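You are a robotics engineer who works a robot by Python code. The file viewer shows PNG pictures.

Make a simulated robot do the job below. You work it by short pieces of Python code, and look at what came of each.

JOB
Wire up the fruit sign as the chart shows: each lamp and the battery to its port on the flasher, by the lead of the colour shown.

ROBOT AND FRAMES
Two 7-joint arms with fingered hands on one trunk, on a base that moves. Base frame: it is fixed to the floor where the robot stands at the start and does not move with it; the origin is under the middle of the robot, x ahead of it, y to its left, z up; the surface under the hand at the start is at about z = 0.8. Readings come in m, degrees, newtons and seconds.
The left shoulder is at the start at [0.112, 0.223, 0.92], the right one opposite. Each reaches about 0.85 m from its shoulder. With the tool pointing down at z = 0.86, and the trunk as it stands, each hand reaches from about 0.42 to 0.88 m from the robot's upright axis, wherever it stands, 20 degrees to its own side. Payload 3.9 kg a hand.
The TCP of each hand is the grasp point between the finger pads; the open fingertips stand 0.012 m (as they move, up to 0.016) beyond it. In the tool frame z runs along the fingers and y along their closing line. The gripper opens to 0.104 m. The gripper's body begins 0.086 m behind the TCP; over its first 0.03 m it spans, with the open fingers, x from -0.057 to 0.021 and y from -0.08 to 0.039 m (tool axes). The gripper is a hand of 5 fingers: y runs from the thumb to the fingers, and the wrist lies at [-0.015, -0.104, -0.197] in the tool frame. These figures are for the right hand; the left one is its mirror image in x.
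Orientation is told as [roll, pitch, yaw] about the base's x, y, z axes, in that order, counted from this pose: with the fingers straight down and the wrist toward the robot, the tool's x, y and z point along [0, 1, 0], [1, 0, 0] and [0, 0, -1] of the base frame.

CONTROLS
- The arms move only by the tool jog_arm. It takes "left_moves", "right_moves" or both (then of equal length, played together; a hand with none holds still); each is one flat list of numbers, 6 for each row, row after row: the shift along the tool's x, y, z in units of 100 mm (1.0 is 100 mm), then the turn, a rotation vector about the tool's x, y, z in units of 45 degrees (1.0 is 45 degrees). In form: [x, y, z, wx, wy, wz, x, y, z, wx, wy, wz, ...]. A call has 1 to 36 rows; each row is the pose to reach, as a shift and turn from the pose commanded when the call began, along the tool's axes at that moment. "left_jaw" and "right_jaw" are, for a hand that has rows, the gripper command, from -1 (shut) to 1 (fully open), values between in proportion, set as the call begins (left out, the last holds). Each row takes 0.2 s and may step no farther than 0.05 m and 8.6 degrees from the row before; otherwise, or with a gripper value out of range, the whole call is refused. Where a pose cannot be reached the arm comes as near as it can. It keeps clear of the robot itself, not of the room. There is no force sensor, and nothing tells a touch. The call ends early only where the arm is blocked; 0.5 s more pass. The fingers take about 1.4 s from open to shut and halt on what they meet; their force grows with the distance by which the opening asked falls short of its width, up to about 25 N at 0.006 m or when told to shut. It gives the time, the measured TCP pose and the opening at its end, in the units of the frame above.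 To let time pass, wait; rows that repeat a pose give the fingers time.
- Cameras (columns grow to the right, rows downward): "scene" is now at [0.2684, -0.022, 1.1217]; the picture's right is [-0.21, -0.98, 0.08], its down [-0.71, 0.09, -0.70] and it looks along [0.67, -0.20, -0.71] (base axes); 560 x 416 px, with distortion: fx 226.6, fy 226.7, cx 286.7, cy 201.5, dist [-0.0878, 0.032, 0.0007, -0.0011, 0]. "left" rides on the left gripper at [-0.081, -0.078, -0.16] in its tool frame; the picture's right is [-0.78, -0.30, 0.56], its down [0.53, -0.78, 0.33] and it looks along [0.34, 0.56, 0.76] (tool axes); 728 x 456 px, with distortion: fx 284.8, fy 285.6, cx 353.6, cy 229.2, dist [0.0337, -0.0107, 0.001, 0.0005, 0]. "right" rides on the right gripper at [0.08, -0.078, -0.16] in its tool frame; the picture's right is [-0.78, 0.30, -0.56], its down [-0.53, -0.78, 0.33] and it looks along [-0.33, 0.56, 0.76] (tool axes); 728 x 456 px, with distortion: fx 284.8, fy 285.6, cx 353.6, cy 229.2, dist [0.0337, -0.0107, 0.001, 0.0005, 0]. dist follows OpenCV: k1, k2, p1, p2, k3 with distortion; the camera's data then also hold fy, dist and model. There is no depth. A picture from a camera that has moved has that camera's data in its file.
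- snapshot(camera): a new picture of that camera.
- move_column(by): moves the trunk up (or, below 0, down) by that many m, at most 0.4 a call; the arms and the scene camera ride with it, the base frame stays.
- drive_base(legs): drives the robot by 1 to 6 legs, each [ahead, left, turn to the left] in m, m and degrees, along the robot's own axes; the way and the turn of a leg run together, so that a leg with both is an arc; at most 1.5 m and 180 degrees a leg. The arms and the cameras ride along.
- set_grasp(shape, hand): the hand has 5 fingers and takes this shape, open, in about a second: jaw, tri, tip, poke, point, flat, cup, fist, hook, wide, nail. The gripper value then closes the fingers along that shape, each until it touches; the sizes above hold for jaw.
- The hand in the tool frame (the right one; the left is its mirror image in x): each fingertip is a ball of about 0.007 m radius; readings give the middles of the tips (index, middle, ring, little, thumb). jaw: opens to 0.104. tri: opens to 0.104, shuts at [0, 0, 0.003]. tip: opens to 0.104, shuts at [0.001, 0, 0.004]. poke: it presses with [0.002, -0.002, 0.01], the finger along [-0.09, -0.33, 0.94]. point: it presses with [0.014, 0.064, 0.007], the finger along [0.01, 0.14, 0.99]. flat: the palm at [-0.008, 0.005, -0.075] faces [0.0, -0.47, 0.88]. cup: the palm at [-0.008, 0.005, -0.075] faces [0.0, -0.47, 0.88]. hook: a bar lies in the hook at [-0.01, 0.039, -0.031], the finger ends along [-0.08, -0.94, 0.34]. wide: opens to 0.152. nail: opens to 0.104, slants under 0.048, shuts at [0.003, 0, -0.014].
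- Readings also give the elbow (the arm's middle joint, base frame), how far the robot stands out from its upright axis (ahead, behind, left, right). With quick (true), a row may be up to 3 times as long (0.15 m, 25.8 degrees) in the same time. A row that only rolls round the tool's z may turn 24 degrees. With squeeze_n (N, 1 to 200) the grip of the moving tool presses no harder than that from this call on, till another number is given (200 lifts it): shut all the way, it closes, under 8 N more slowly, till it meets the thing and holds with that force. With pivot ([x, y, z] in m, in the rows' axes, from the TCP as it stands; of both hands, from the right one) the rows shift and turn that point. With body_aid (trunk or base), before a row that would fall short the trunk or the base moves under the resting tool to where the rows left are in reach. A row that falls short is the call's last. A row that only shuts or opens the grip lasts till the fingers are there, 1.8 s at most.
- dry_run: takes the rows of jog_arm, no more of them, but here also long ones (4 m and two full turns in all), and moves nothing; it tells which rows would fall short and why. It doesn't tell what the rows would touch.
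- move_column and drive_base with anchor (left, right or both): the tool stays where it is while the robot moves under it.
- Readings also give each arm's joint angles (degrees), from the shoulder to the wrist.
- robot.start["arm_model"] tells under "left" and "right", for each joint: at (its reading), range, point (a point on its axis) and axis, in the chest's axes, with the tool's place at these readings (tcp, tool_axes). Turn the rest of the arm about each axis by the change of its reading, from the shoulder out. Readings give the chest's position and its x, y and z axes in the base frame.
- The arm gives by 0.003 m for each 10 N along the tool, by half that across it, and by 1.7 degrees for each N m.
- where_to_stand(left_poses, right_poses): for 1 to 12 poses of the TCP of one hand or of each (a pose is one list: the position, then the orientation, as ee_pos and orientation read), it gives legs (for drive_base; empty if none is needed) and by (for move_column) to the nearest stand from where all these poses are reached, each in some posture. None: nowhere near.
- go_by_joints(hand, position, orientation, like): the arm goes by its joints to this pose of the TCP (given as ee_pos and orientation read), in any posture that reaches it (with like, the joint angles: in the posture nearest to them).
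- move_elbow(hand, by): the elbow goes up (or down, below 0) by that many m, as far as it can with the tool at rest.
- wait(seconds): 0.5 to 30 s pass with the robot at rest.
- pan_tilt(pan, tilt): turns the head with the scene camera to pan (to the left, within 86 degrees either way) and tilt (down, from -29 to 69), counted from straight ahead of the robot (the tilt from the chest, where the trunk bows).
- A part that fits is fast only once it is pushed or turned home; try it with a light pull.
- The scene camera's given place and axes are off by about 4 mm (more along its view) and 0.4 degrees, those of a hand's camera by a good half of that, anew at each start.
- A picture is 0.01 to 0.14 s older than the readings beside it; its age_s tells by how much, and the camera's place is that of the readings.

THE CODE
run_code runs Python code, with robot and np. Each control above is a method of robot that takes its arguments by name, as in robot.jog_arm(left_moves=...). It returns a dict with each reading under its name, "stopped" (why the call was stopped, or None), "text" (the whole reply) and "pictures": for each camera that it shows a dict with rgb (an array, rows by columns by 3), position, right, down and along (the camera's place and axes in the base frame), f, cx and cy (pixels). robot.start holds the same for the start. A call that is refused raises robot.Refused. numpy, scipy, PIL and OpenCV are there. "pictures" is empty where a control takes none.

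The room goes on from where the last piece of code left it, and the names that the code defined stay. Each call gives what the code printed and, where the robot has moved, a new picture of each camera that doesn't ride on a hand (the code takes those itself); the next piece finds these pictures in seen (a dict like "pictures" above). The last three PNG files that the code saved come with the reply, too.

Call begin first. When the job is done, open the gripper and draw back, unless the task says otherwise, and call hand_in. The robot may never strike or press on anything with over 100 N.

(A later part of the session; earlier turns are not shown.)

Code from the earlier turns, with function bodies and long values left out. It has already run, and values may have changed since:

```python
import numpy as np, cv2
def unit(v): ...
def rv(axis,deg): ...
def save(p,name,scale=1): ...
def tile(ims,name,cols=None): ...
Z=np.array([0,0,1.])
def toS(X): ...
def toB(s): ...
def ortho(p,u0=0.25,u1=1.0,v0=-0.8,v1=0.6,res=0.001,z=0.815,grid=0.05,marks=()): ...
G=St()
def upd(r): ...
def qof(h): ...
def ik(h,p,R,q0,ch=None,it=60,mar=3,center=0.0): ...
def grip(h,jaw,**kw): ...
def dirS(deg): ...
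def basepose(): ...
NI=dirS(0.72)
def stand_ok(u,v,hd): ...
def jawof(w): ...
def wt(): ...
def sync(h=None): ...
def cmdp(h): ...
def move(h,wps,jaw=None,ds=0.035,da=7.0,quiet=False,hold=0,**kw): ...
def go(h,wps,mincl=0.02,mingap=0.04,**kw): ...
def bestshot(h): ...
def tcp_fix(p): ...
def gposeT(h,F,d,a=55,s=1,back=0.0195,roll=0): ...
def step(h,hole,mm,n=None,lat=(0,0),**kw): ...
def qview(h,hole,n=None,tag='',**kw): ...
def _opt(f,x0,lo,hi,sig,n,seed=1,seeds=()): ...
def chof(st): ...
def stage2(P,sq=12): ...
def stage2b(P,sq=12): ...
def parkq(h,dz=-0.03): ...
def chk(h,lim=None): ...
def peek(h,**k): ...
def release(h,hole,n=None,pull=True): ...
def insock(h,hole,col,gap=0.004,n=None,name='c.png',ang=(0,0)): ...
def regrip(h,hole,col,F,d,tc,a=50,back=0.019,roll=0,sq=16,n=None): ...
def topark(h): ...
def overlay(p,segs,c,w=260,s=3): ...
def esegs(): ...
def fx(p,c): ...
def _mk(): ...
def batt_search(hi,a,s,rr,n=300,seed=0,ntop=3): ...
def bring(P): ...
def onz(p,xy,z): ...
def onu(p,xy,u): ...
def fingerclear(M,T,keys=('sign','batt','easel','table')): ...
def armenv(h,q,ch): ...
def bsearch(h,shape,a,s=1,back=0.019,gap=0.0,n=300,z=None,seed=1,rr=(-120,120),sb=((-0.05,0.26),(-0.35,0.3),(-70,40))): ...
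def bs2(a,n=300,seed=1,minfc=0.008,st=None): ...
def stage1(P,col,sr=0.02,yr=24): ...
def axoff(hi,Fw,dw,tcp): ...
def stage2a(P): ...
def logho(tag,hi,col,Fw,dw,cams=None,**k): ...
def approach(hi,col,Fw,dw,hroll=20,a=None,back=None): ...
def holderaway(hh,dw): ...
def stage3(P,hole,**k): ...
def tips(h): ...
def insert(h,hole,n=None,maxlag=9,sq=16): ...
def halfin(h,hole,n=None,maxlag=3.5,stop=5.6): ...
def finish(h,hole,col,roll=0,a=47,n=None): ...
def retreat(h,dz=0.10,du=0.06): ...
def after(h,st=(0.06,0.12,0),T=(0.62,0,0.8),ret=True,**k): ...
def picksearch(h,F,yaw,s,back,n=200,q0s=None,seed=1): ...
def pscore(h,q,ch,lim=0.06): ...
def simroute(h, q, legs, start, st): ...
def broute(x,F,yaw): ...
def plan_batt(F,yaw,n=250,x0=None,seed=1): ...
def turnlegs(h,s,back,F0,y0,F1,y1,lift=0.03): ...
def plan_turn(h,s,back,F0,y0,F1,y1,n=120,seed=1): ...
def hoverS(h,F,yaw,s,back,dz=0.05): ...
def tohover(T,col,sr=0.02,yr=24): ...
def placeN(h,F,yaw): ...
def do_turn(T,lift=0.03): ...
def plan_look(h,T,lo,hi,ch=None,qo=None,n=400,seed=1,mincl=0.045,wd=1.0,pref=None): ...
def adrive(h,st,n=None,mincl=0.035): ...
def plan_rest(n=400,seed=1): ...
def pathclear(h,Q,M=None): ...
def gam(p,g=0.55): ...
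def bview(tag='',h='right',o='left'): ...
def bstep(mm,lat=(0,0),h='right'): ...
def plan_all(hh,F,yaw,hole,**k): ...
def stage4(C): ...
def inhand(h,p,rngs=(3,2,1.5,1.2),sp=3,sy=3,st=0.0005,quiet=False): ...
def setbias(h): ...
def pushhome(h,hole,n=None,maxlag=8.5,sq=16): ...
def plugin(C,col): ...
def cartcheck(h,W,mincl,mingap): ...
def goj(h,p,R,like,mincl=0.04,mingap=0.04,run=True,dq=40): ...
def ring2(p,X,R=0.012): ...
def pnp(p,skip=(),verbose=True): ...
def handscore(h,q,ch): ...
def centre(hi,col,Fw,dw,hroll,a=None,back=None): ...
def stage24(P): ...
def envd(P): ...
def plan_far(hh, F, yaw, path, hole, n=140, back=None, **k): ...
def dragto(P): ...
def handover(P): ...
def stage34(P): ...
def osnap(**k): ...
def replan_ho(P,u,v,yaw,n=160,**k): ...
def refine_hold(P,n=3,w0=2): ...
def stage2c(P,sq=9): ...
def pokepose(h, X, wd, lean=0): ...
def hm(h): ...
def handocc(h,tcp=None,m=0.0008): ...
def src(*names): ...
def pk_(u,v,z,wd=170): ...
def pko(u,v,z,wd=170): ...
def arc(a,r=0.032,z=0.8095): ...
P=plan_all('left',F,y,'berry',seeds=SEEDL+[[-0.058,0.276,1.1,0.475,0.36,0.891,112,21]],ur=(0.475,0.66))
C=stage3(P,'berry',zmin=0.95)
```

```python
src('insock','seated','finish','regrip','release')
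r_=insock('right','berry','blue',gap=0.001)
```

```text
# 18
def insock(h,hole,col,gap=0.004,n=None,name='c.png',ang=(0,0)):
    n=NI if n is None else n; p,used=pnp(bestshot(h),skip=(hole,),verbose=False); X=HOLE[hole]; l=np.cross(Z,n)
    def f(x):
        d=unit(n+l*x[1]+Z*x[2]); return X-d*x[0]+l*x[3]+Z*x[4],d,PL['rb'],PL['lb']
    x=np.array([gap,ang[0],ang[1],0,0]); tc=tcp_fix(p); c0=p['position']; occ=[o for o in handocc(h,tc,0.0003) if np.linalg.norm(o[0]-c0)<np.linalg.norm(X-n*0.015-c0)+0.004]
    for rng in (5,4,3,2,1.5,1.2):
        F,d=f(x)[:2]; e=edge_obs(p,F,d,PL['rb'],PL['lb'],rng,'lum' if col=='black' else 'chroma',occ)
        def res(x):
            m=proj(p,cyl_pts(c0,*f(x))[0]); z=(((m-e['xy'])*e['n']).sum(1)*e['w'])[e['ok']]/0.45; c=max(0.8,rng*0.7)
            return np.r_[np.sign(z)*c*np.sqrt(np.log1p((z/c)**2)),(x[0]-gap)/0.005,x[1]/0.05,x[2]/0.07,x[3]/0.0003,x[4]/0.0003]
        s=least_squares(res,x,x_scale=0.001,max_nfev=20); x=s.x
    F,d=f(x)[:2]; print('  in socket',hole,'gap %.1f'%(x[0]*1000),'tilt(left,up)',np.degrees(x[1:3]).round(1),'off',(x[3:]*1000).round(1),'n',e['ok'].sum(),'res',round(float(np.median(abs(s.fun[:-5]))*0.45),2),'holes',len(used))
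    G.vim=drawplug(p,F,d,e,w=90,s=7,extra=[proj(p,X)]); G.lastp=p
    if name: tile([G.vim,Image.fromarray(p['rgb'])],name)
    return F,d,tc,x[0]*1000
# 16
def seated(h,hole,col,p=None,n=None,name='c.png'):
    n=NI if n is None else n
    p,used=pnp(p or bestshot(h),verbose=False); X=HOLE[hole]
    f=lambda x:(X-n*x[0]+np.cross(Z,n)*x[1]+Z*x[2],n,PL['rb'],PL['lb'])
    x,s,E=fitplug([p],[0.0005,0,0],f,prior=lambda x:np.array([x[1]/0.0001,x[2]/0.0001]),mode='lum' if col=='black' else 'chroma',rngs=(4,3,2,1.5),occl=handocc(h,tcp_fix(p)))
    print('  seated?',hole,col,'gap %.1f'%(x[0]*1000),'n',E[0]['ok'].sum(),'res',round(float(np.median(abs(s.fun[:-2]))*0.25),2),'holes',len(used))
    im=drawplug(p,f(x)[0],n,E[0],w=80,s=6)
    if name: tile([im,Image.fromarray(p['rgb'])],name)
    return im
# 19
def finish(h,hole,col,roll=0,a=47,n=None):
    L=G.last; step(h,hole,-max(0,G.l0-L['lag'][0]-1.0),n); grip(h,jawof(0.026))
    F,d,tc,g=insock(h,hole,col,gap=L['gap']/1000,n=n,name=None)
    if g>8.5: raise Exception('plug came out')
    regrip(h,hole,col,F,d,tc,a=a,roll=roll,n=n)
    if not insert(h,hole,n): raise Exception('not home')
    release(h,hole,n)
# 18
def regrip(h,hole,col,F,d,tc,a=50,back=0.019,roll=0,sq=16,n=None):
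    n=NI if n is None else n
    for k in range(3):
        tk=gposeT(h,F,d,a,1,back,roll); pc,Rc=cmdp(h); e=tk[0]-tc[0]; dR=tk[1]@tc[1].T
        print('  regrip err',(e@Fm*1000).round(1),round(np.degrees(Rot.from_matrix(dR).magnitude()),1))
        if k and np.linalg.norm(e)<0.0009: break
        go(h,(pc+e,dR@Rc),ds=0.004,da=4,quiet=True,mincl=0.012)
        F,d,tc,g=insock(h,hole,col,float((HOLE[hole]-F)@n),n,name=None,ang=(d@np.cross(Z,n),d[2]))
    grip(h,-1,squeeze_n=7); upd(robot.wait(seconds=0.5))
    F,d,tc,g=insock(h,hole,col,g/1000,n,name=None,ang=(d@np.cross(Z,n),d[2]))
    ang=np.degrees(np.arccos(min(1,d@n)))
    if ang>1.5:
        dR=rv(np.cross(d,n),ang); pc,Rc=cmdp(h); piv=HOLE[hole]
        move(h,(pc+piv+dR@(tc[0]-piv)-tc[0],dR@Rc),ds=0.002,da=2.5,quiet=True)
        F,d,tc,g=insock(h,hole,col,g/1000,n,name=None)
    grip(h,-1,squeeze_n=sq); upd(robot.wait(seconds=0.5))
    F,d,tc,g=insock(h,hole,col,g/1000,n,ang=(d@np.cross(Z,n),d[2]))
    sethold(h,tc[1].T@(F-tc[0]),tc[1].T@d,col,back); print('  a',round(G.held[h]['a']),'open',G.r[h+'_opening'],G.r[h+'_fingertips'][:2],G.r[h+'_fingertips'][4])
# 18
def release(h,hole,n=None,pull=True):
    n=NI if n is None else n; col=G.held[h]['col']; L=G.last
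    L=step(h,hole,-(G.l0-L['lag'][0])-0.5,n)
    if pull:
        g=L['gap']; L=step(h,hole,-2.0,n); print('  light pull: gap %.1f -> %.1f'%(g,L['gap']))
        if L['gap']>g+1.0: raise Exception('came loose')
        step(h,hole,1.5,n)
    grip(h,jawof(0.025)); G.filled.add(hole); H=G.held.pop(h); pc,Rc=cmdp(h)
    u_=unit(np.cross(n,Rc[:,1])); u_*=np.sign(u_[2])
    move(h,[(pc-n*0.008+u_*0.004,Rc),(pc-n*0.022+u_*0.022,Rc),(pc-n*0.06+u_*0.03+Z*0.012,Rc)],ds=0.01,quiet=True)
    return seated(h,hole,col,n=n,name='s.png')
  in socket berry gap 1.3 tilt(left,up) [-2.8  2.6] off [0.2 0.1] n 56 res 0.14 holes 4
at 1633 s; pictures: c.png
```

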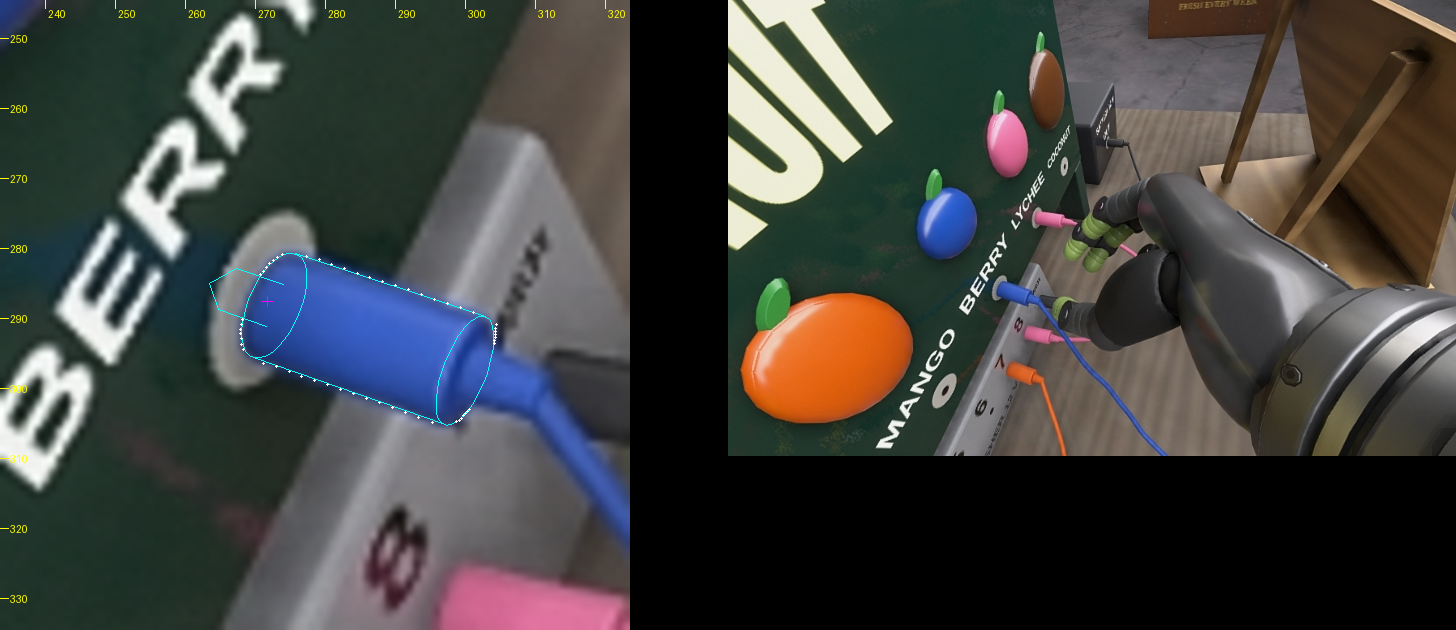

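```python
src('insert','gposeT','gR','step','qview','sethold','chk')
r2=insock('right','lychee','pink',gap=0.0005,name='s.png')
print(toS(cmdp('right')[0]),qof('right').round(0))
```

```text
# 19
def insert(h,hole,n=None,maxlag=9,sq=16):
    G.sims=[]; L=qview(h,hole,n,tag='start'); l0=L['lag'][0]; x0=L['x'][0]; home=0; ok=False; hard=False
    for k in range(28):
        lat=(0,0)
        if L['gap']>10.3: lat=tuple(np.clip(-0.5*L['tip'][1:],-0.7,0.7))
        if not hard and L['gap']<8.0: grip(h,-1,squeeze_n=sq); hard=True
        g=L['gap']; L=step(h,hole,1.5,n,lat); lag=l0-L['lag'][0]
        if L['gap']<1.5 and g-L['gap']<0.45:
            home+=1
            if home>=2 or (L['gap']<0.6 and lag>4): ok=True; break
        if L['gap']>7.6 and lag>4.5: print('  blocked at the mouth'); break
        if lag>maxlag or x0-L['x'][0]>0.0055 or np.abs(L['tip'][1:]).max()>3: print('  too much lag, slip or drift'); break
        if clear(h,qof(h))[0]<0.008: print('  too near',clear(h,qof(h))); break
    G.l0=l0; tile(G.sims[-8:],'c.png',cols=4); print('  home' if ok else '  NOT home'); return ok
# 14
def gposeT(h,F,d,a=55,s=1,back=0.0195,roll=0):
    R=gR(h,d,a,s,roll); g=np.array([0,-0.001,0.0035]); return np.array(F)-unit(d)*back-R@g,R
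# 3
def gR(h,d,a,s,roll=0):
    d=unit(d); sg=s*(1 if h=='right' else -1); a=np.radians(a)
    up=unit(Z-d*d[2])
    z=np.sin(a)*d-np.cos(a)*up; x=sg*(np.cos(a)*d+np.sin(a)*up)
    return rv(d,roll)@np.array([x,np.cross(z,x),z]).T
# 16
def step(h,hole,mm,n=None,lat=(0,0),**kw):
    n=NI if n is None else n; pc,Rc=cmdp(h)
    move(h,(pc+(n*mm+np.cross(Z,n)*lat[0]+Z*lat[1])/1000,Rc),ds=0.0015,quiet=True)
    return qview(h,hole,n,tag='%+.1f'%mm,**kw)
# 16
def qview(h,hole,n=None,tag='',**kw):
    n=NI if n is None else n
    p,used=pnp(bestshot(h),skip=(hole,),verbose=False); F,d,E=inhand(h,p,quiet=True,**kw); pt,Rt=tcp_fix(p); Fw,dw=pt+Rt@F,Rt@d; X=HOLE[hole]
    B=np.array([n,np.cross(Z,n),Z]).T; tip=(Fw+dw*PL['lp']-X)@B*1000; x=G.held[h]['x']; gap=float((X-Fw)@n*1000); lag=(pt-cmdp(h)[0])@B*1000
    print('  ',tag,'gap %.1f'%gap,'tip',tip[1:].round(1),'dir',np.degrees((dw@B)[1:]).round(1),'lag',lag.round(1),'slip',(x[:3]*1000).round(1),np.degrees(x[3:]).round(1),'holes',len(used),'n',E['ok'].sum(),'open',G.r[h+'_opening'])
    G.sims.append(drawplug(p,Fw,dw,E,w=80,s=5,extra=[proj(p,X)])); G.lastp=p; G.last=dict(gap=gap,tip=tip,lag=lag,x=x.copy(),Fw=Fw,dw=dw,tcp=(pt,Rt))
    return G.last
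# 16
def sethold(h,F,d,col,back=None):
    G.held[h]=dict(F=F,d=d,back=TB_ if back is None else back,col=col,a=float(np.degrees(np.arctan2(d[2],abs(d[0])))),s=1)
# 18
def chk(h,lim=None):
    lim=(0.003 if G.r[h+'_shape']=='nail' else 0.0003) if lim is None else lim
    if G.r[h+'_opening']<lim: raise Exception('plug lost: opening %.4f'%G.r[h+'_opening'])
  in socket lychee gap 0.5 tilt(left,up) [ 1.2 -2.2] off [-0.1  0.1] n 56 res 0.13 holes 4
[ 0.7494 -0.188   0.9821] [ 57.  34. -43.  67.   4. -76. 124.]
at 1633 s; pictures: s.png
```

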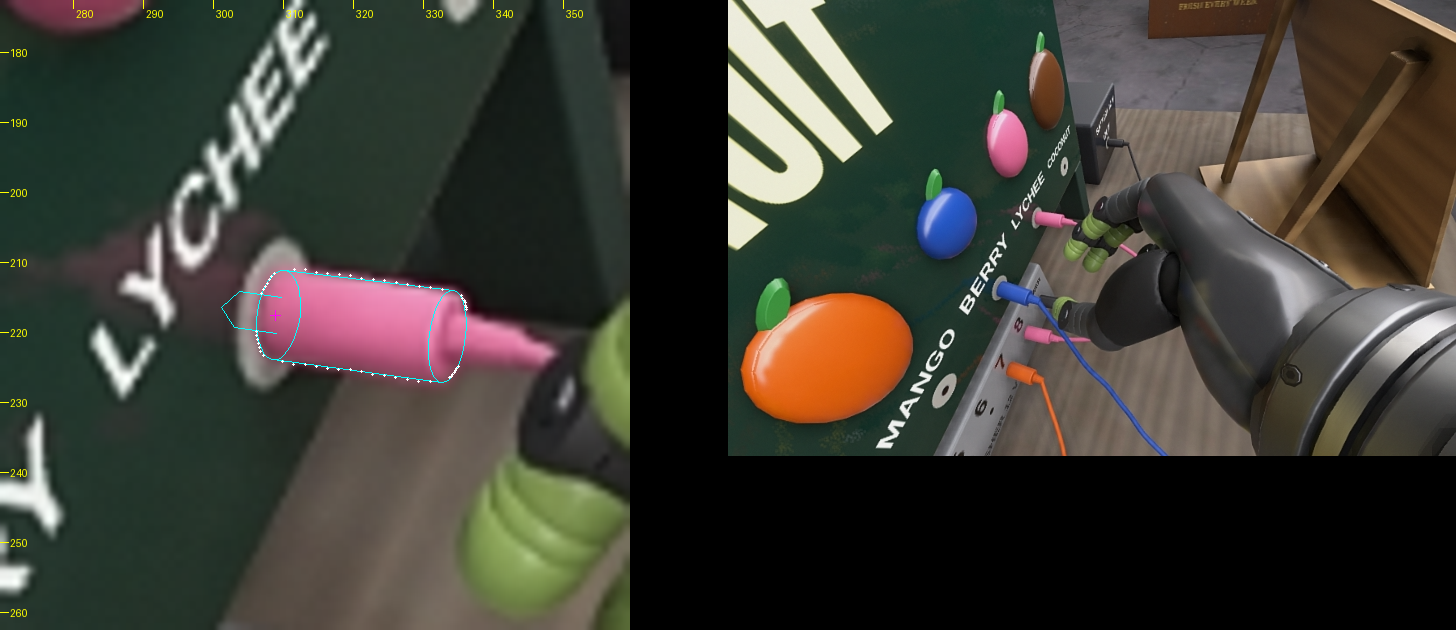

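```python
h='right'; hole='berry'; col='blue'; n=NI
F,d,tc,g=r_
tk=gposeT(h,F,unit(d+n),48,1,0.019,C['roll']); off=cmdp(h)[0]-tc[0]; Rc=tk[1]
u_=unit(np.cross(n,Rc[:,1])); u_*=np.sign(u_[2]); pc=tk[0]+off
go(h,[(pc-n*0.022+u_*0.022,Rc),(pc-n*0.008+u_*0.008,Rc)],ds=0.008,mincl=0.012)
G.filled.discard(hole)
F,d,tc,g=insock(h,hole,col,0.001,name=None)
regrip(h,hole,col,F-Z*0.0005,d,tc,a=48,roll=C['roll'])
```

```text
right at [ 0.7978 -0.1834  0.9451] err [-0.1  1.  -0.8] 0.3 q [ 61.  24. -44.  46.  -4. -63. 133.] open 0.0238 t 1636.3
  in socket berry gap 1.5 tilt(left,up) [-3.4  1.1] off [0.2 0.1] n 56 res 0.12 holes 3
  regrip err [ 7.4 -1.1 -9. ] 2.2
  in socket berry gap 1.4 tilt(left,up) [-4.   0.2] off [0.2 0. ] n 56 res 0.08 holes 3
  regrip err [0.  0.8 0.8] 1.0
  in socket berry gap 1.4 tilt(left,up) [-4.   0.3] off [0.2 0. ] n 56 res 0.1 holes 3
  regrip err [0.2 0.4 0.2] 0.2
  in socket berry gap 1.2 tilt(left,up) [-1.1  1.3] off [ 0.1 -0. ] n 27 res 0.09 holes 3
  in socket berry gap 1.2 tilt(left,up) [0.1 0.1] off [-0.  0.] n 26 res 0.12 holes 2
  in socket berry gap 1.1 tilt(left,up) [ 0.9 -0.1] off [-0.  0.] n 26 res 0.1 holes 2
  a 47 open 0.0035 [[0.0092, 0.0081, 0.0038], [-0.0093, 0.0116, 0.0043]] [-0.0002, -0.0109, 0.0026]
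at 1643 s; pictures: scene, c.png
```

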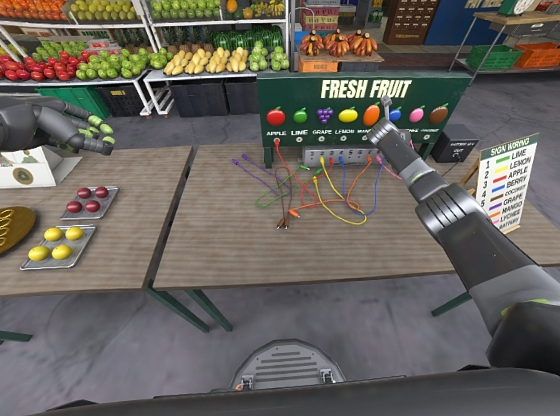

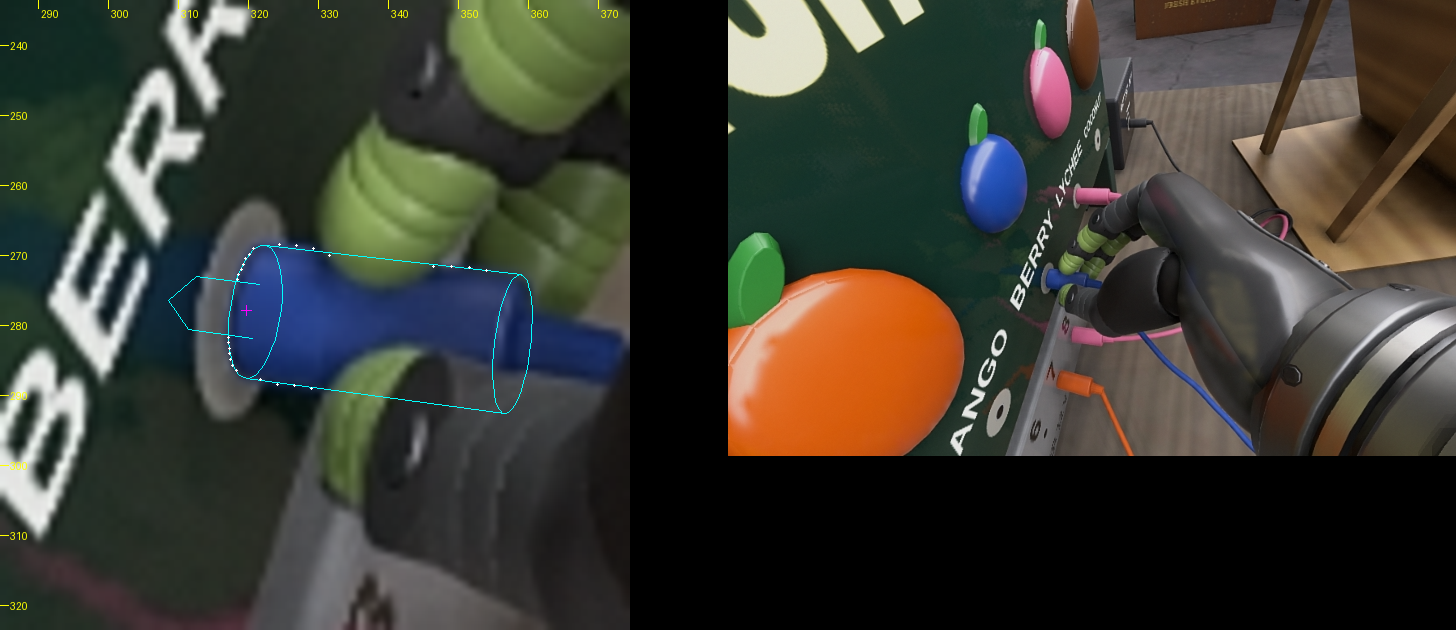

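```python
G.sims=[]; L=qview(h,hole,tag='start'); G.l0=L['lag'][0]
for k in range(5):
    L=step(h,hole,1.5)
    if G.l0-L['lag'][0]>6 or G.r['right_opening']<0.002: break
tile(G.sims[-8:],'c.png',cols=3); print(tips(h))
```

```text
start gap 1.3 tip [0.3 0.6] dir [1.3 0.7] lag [ 1.3 -0.3  0.9] slip [-0.1 -0.  -0.1] [ 0.8 -0.5] holes 2 n 34 open 0.0035
   +1.5 gap 1.2 tip [0.3 0.3] dir [1.2 0.6] lag [-0.1 -0.3  0.7] slip [-0.2 -0.  -0. ] [ 0.7 -0.4] holes 2 n 34 open 0.0031
   +1.5 gap 1.4 tip [0.5 0.8] dir [0.9 0.8] lag [-1.   0.2  1.2] slip [-1.   0.1 -0.1] [ 0.9 -0. ] holes 2 n 33 open 0.0033
   +1.5 gap 1.4 tip [0.5 0.9] dir [1.3 0.8] lag [-2.1 -0.   1.3] slip [-1.4  0.1  0. ] [ 0.9 -0.5] holes 2 n 32 open 0.0035
   +1.5 gap 1.0 tip [ 0.3 -0.1] dir [ 2.  -0.5] lag [-2.6 -0.8  1.1] slip [-1.9 -0.2  0.2] [-0.1 -1.2] holes 2 n 33 open 0.0035
   +1.5 gap 0.7 tip [ 0.  -0.2] dir [ 2.4 -0.4] lag [-3.7 -1.3  0.7] slip [-2.1 -0.2 -0.1] [-0.1 -1.6] holes 2 n 34 open 0.004
idx [8.8 5.9 3. ] mid [-8.3 12.3  4.5] th [ -2.  -10.9   3. ] t 1645.9
at 1646 s; pictures: scene, c.png
```

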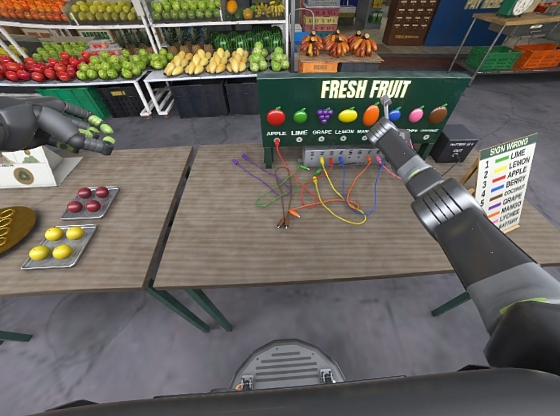

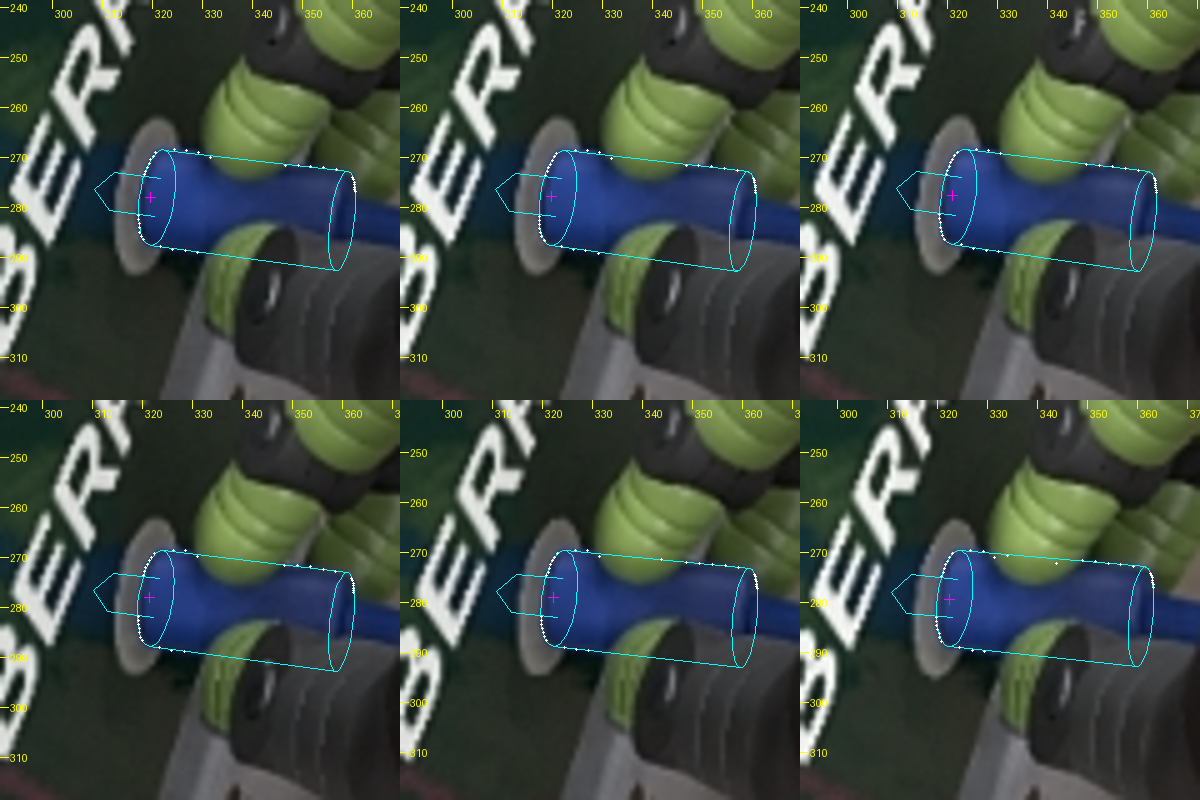

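```python
for k in range(3):
    g=L['gap']; L=step(h,hole,1.2)
    if G.l0-L['lag'][0]>7.5 or G.r['right_opening']<0.002 or L['x'][0]<-0.0035: break
tile(G.sims[-3:],'c.png',cols=3); print(tips(h))
```

```text
+1.2 gap 0.6 tip [ 0.1 -0.1] dir [ 2.7 -0.7] lag [-4.7 -1.3  1. ] slip [-2.2 -0.2  0. ] [-0.3 -1.9] holes 2 n 33 open 0.0042
   +1.2 gap -2.0 tip [1.  1.5] dir [2.2 0.7] lag [-3.8 -0.8  2.3] slip [-1.7 -0.8  0.4] [ 1.1 -1.4] holes 2 n 27 open 0.004
   +1.2 gap -2.2 tip [1.2 0.9] dir [ 3.1 -0.1] lag [-5.3 -0.8  2. ] slip [-1.1 -0.5  0.2] [ 0.4 -2.4] holes 1 n 26 open 0.0048
idx [8.7 4.9 1.6] mid [-8.1 11.6  3.5] th [ -2.2 -10.4   3.1] t 1647.5
at 1647 s; pictures: scene, c.png
```

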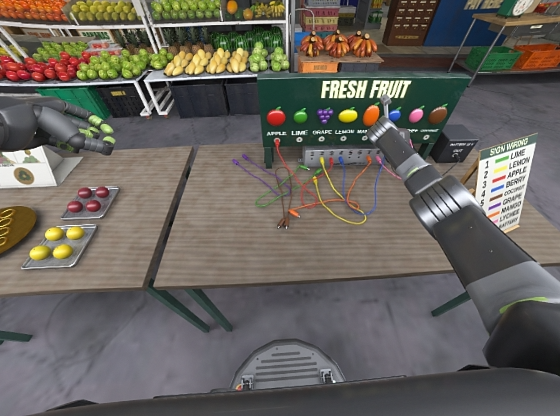

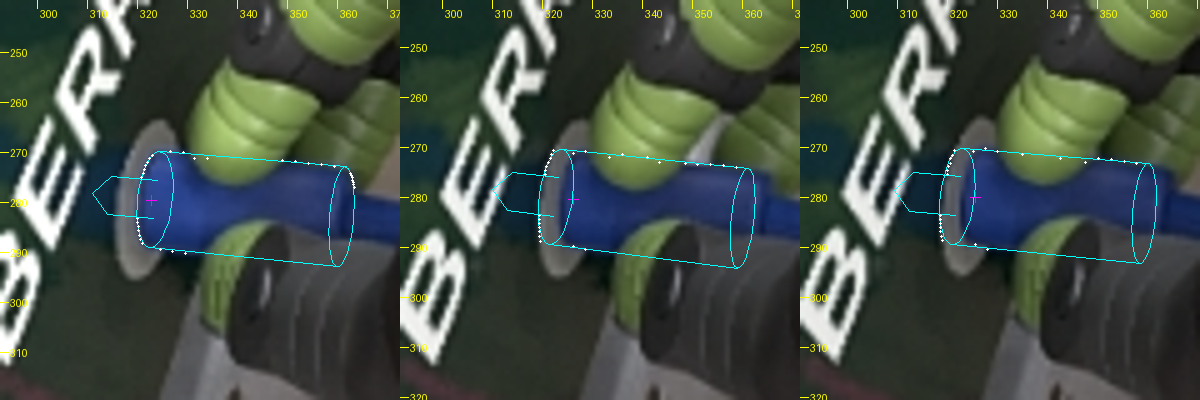

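```python
grip(h,-1,squeeze_n=6)
pc,Rc=cmdp(h); move(h,(pc-NI*0.0055,Rc),ds=0.0015,quiet=True); grip(h,jawof(0.026)); G.held.pop(h)
pc,Rc=cmdp(h); move(h,(pc-NI*0.004,Rc),ds=0.002,quiet=True)
F,d,tc,g=insock(h,hole,col,0.0005)
```

```text
in socket berry gap 0.5 tilt(left,up) [-1.7 -2.4] off [0.1 0.2] n 55 res 0.12 holes 2
at 1652 s; pictures: scene, c.png
```

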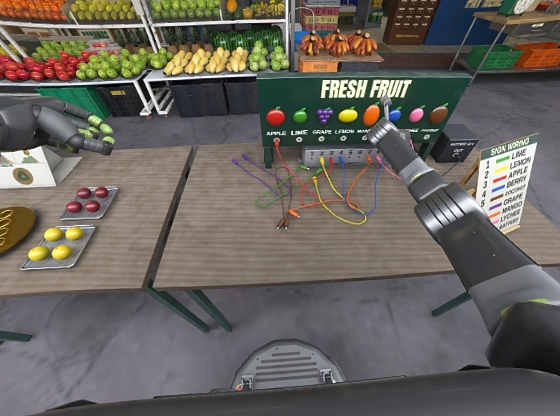

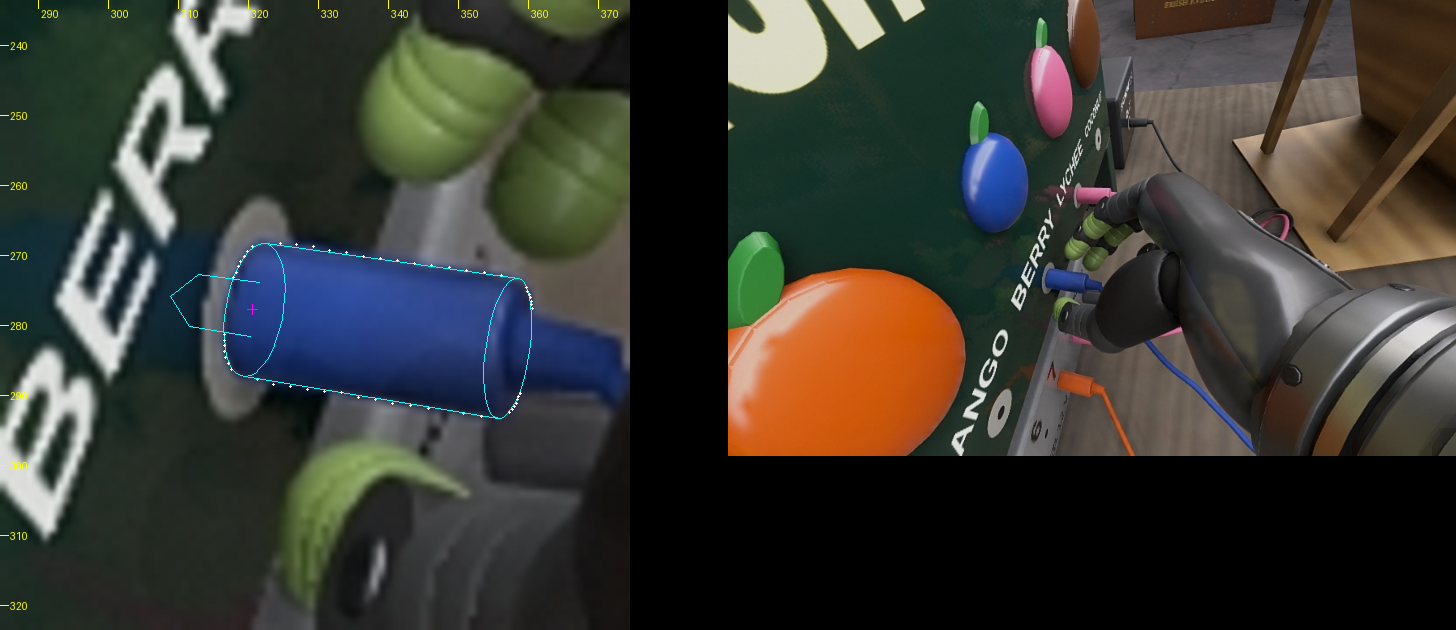

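```python
regrip(h,hole,col,F-Z*0.0005,d,tc,a=48,roll=C['roll'],sq=9)
G.sims=[]; L=qview(h,hole,tag='start'); G.l0=L['lag'][0]
release(h,hole)
```

```text
regrip err [ 0.   0.1 -0.4] 1.9
  in socket berry gap 0.4 tilt(left,up) [-1.8 -2.9] off [0.1 0.2] n 56 res 0.13 holes 2
  regrip err [-0.7 -0.1  1.6] 0.4
  in socket berry gap 0.2 tilt(left,up) [-1.6 -1.8] off [0.  0.1] n 56 res 0.09 holes 2
  regrip err [-0.6 -0.7 -1. ] 0.9
  in socket berry gap 0.3 tilt(left,up) [-1.6 -2.2] off [0.  0.1] n 56 res 0.1 holes 2
  in socket berry gap 0.1 tilt(left,up) [-1.4 -0.6] off [0.1 0. ] n 37 res 0.1 holes 2
  in socket berry gap 0.3 tilt(left,up) [-1.3  0.1] off [0.1 0. ] n 36 res 0.08 holes 3
  in socket berry gap 0.2 tilt(left,up) [-1.1  0.1] off [ 0.1 -0. ] n 36 res 0.07 holes 3
  a 46 open 0.0065 [[0.0091, 0.0077, 0.0034], [-0.0077, 0.0105, 0.0045]] [0.0011, -0.013, 0.0028]
   start gap 0.3 tip [0.1 0.3] dir [-1.   0.5] lag [ 1.3 -0.1  0.1] slip [-0.1 -0.1 -0.1] [ 0.4 -0.1] holes 3 n 36 open 0.0065
   -0.5 gap 0.3 tip [0.1 0.5] dir [-0.9  0.7] lag [ 1.8 -0.1  0.2] slip [-0.1 -0.1 -0.1] [ 0.6 -0.2] holes 3 n 36 open 0.0065
   -2.0 gap 0.5 tip [0.3 1.1] dir [-1.   1.4] lag [2.8 0.3 0.4] slip [ 0.6  0.1 -0.2] [1.1 0. ] holes 3 n 37 open 0.0058
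  light pull: gap 0.3 -> 0.5
   +1.5 gap 0.5 tip [0.3 1.1] dir [-0.9  1.6] lag [1.3 0.1 0.3] slip [ 0.6  0.  -0.1] [ 1.4 -0.1] holes 3 n 37 open 0.0058
  seated? berry blue gap 0.4 n 56 res 0.17 holes 4
at 1664 s; pictures: scene, c.png, s.png
```

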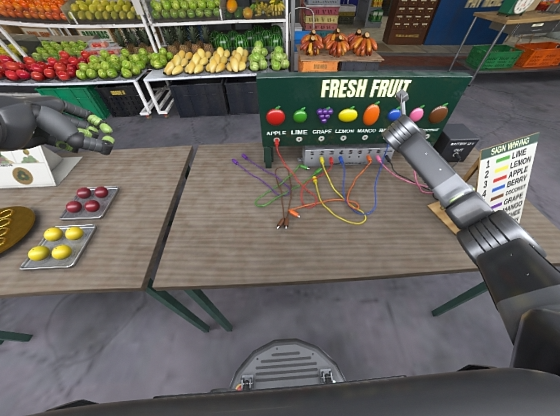

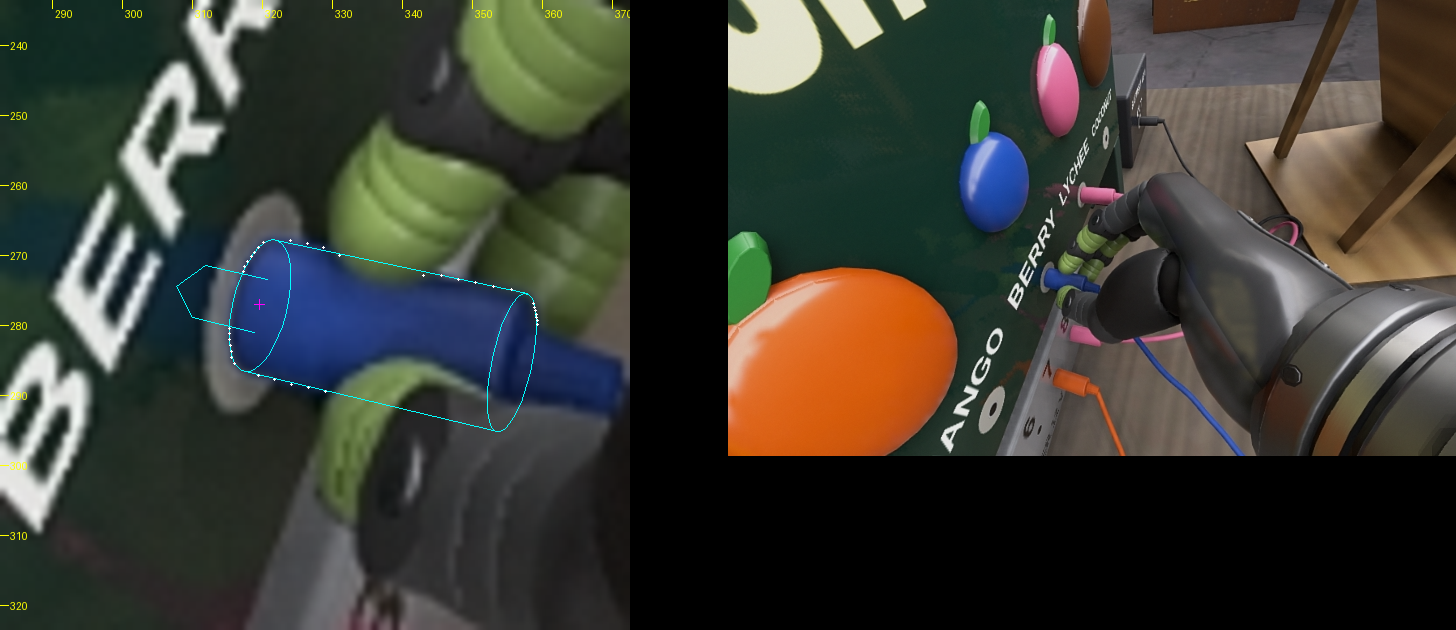

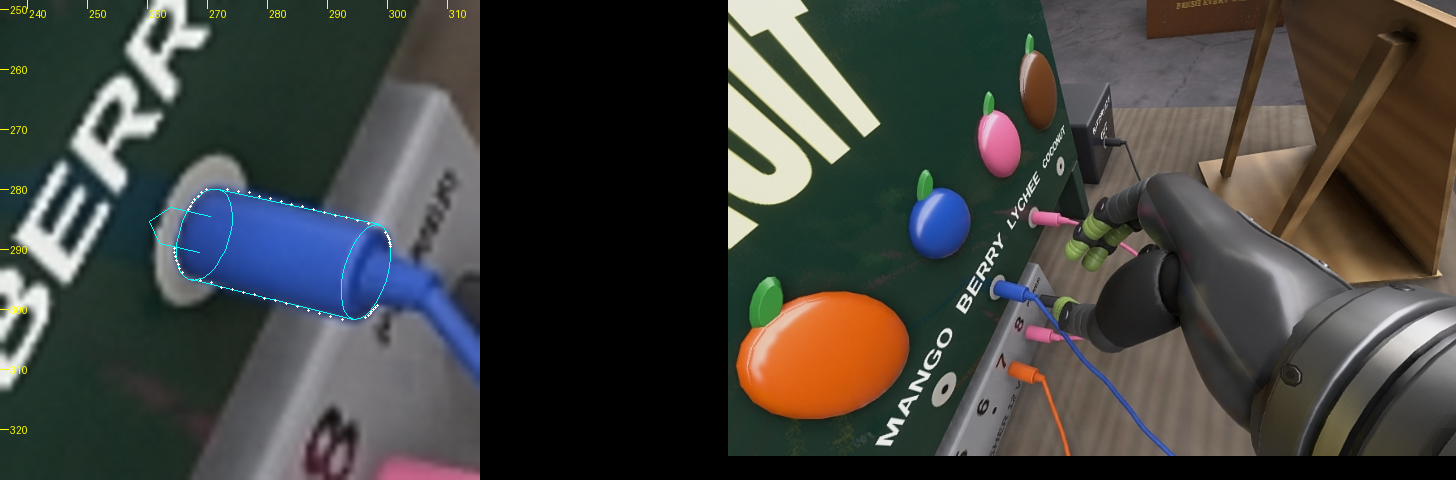

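```python
after('right',st=(0.10,0.20,0),T=(0.66,0.15,0.8),u0=0.40,u1=0.98,v0=-0.3,v1=0.52,res=0.0006)
```

```text
reach right [ 50.  72. -14. 131.  72. -83.  91.] ((0.09, 'palm-easel'), 0.468, 13) elbow off 0.053
    at [ 0.473 -0.045  1.201] [ 51.  72. -14. 131.  72. -83.  92.] t 1669.1
  sweep (0.209, 'right palm-easel')
base [0.099 0.2   0.3  ] t 1671.1
at 1672 s; pictures: scene, o.png
```

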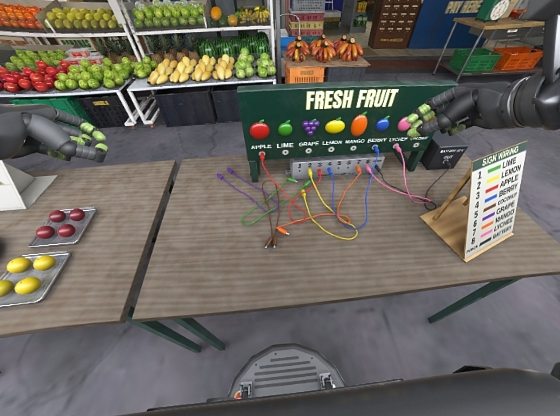

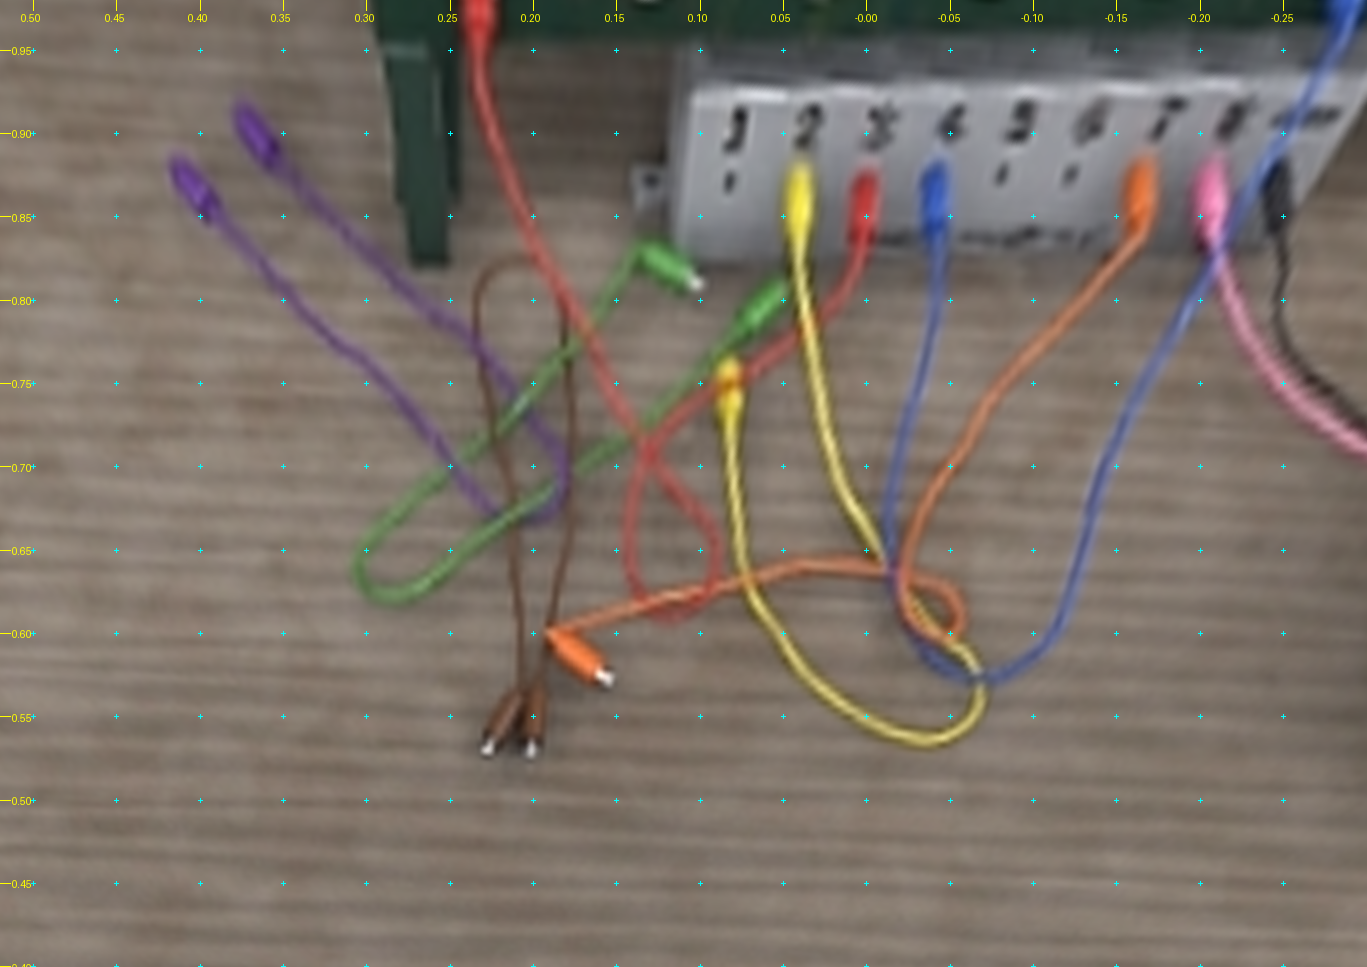

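```python
BALL=np.array([-0.0024,0.0001,0.0028])
def pokepose(h,X,wd,lean=0):
    y=-dirS(wd); z=-Z; R=np.array([np.cross(y,z),y,z]).T; R=rv(np.cross(Z,dirS(wd)),lean)@R
    return np.array(X)-R@(BALL*[1 if h=='left' else -1,1,1]),R
def plan_poke(h,pts,wd0,wr=(110,250),n=120,seed=1,zc=0.808):
    near=basepose()
    def f(x):
        if not stand_ok(*x[:3]): return None
        ch=chof(x[:3]); W=[pokepose(h,toB([p[0],p[1],zc]),x[3]) for p in pts]
        q,e=ik(h,*W[0],np.array([55,x[4],x[5],90,x[6],-80,x[7]]),ch,it=40,center=0.0,mar=6)
        if e>1e-3: return -2-e,None
        sc,QQ=simroute(h,q,[('go',w) for w in W[1:]],W[0],x[:3])
        return min(sc,pscore(h,q,ch),0.9)-0.1*np.hypot(x[0]-near[0],x[1]-near[1])-0.001*abs(x[2]-near[2])-0.002*abs(x[3]-wd0),(q,QQ)
    sc,x,r=_opt(f,list(near)+[wd0,30,-70,25,60],[-0.1,-0.35,-50,wr[0],0,-120,-100,-120],[0.26,0.45,50,wr[1],100,30,150,150],[0.02,0.04,6,8,10,15,20,20],n,seed=seed)
    print(h,'score',round(sc,2),'stand',x[:3].round(2),'wd',round(x[3]),r[0].round(0))
    for a in r[1]: print('   ',a[0].round(0),*a[1:])
    return dict(h=h,st=tuple(float(v) for v in x[:3]),wd=float(x[3]),q=r[0],pts=pts)
K=plan_poke('left',[(0.64,0.28),(0.55,0.385),(0.45,0.50)],140)
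```

```text
left score 0.9 stand [0.1 0.2 0.3] wd 140 [ 60.  32. -76.  84.  54. -47.  14.]
    [ 53.  55. -75. 106.  53. -42.  16.] 2.53 (0.245, 'palm-sign') [0.28 0.68 1.08]
    [ 45.  81. -78. 118.  61. -26.   5.] 1.76 (0.39, 'palm-sign') [0.17 0.74 1.16]
at 1672 s; pictures: none, as the robot has not moved
```

```python
src('setshape')
h='left'; upd(robot.set_grasp(shape='poke',hand='left')); sync(); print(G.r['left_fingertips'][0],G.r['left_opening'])
grip(h,-1); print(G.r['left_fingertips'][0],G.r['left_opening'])
goj(h,*pokepose(h,toB([0.62,0.30,0.93]),K['wd']),K['q'])
go(h,pokepose(h,toB([0.638,0.282,0.845]),K['wd']))
p=bestshot(h); tile([ortho(p,u0=0.50,u1=0.88,v0=0.0,v1=0.40,res=0.0004,z=0.803)],'o.png'); save(p,'c.png')
```

```text
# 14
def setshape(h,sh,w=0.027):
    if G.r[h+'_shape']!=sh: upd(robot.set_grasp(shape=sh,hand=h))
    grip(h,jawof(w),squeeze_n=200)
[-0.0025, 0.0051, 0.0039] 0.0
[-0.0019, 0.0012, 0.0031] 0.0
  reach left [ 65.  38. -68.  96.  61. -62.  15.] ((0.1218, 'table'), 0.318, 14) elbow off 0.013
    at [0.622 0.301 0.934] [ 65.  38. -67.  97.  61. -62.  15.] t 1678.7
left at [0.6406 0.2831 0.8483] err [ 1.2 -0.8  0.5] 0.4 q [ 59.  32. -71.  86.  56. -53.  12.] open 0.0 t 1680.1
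at 1680 s; pictures: scene, o.png, c.png
```

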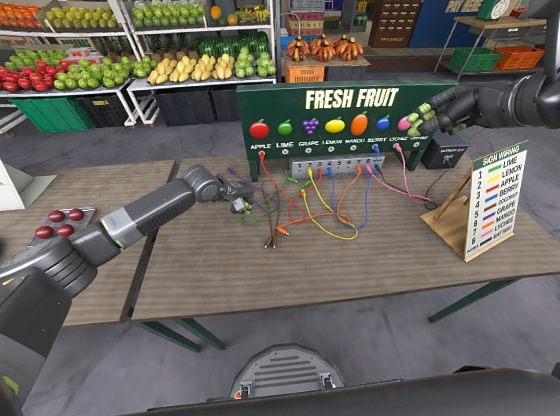

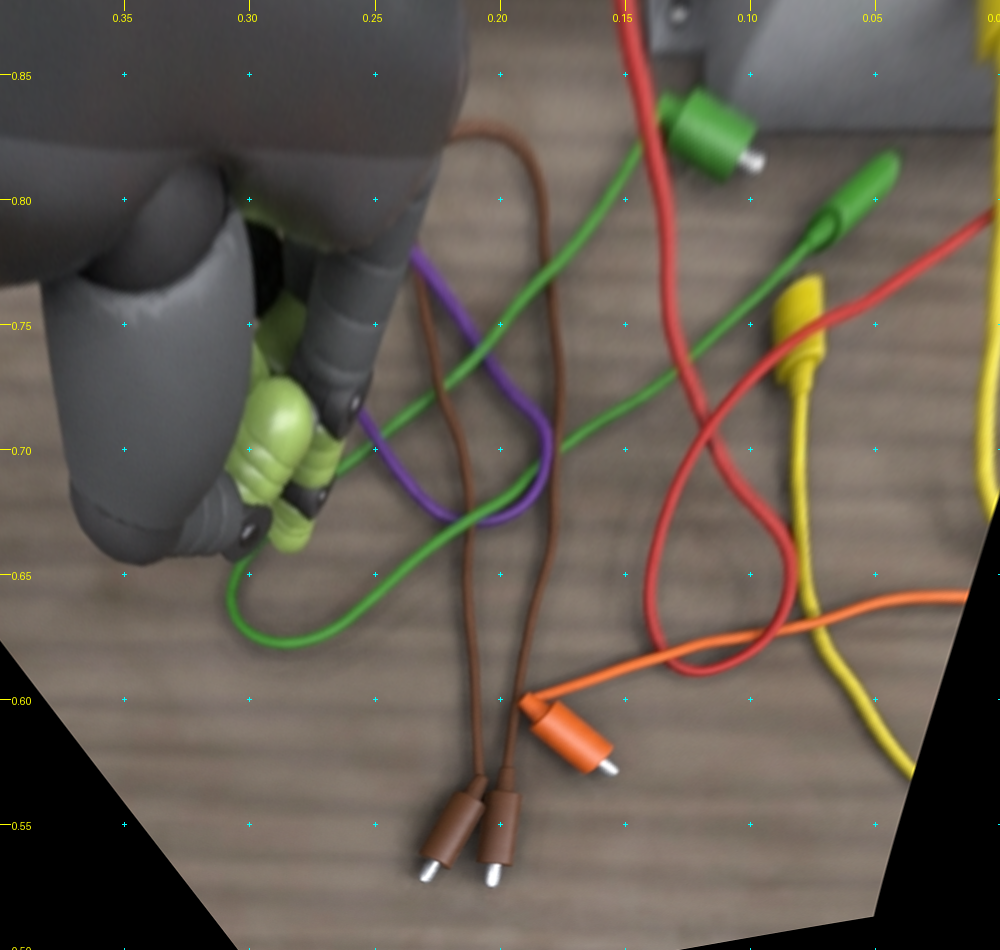

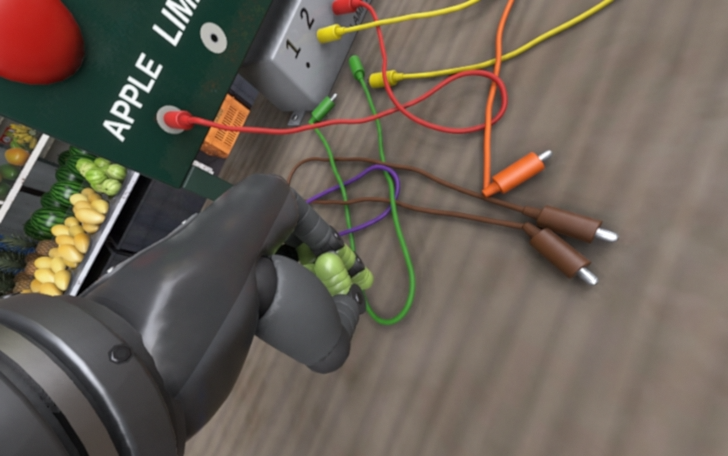

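```python
def ballnow(h):
    p=bestshot(h); pt,Rt=tcp_fix(p); return p,toS(pt+Rt@np.array(G.r[h+'_fingertips'][0]))
def poketo(h,u,v,z,wd,ds=0.006,it=1):
    for k in range(it):
        p,b=ballnow(h); pc,Rc=cmdp(h); move(h,(pc+toB([u,v,z])-toB(b),Rc),ds=ds,quiet=True)
    p,b=ballnow(h); print('  ball',b.round(4),'t',G.r['clock']); return p
p=poketo(h,0.643,0.283,0.815,K['wd']); p=poketo(h,0.642,0.284,0.8077,K['wd'],ds=0.003)
ims=[]; kw=dict(u0=0.50,u1=0.88,v0=0.0,v1=0.42,res=0.0007,z=0.803)
for s in (0.04,0.08):
    p=poketo(h,0.642-0.68*s,0.284+0.73*s,0.8075,K['wd']); ims.append(ortho(p,**kw))
tile(ims,'o.png')
```

```text
ball [0.6421 0.2836 0.8162] t 1682.0
  ball [0.6432 0.2844 0.8088] t 1683.1
  ball [0.614  0.3124 0.8076] t 1685.4
  ball [0.5895 0.3428 0.8069] t 1688.1
at 1688 s; pictures: scene, o.png
```

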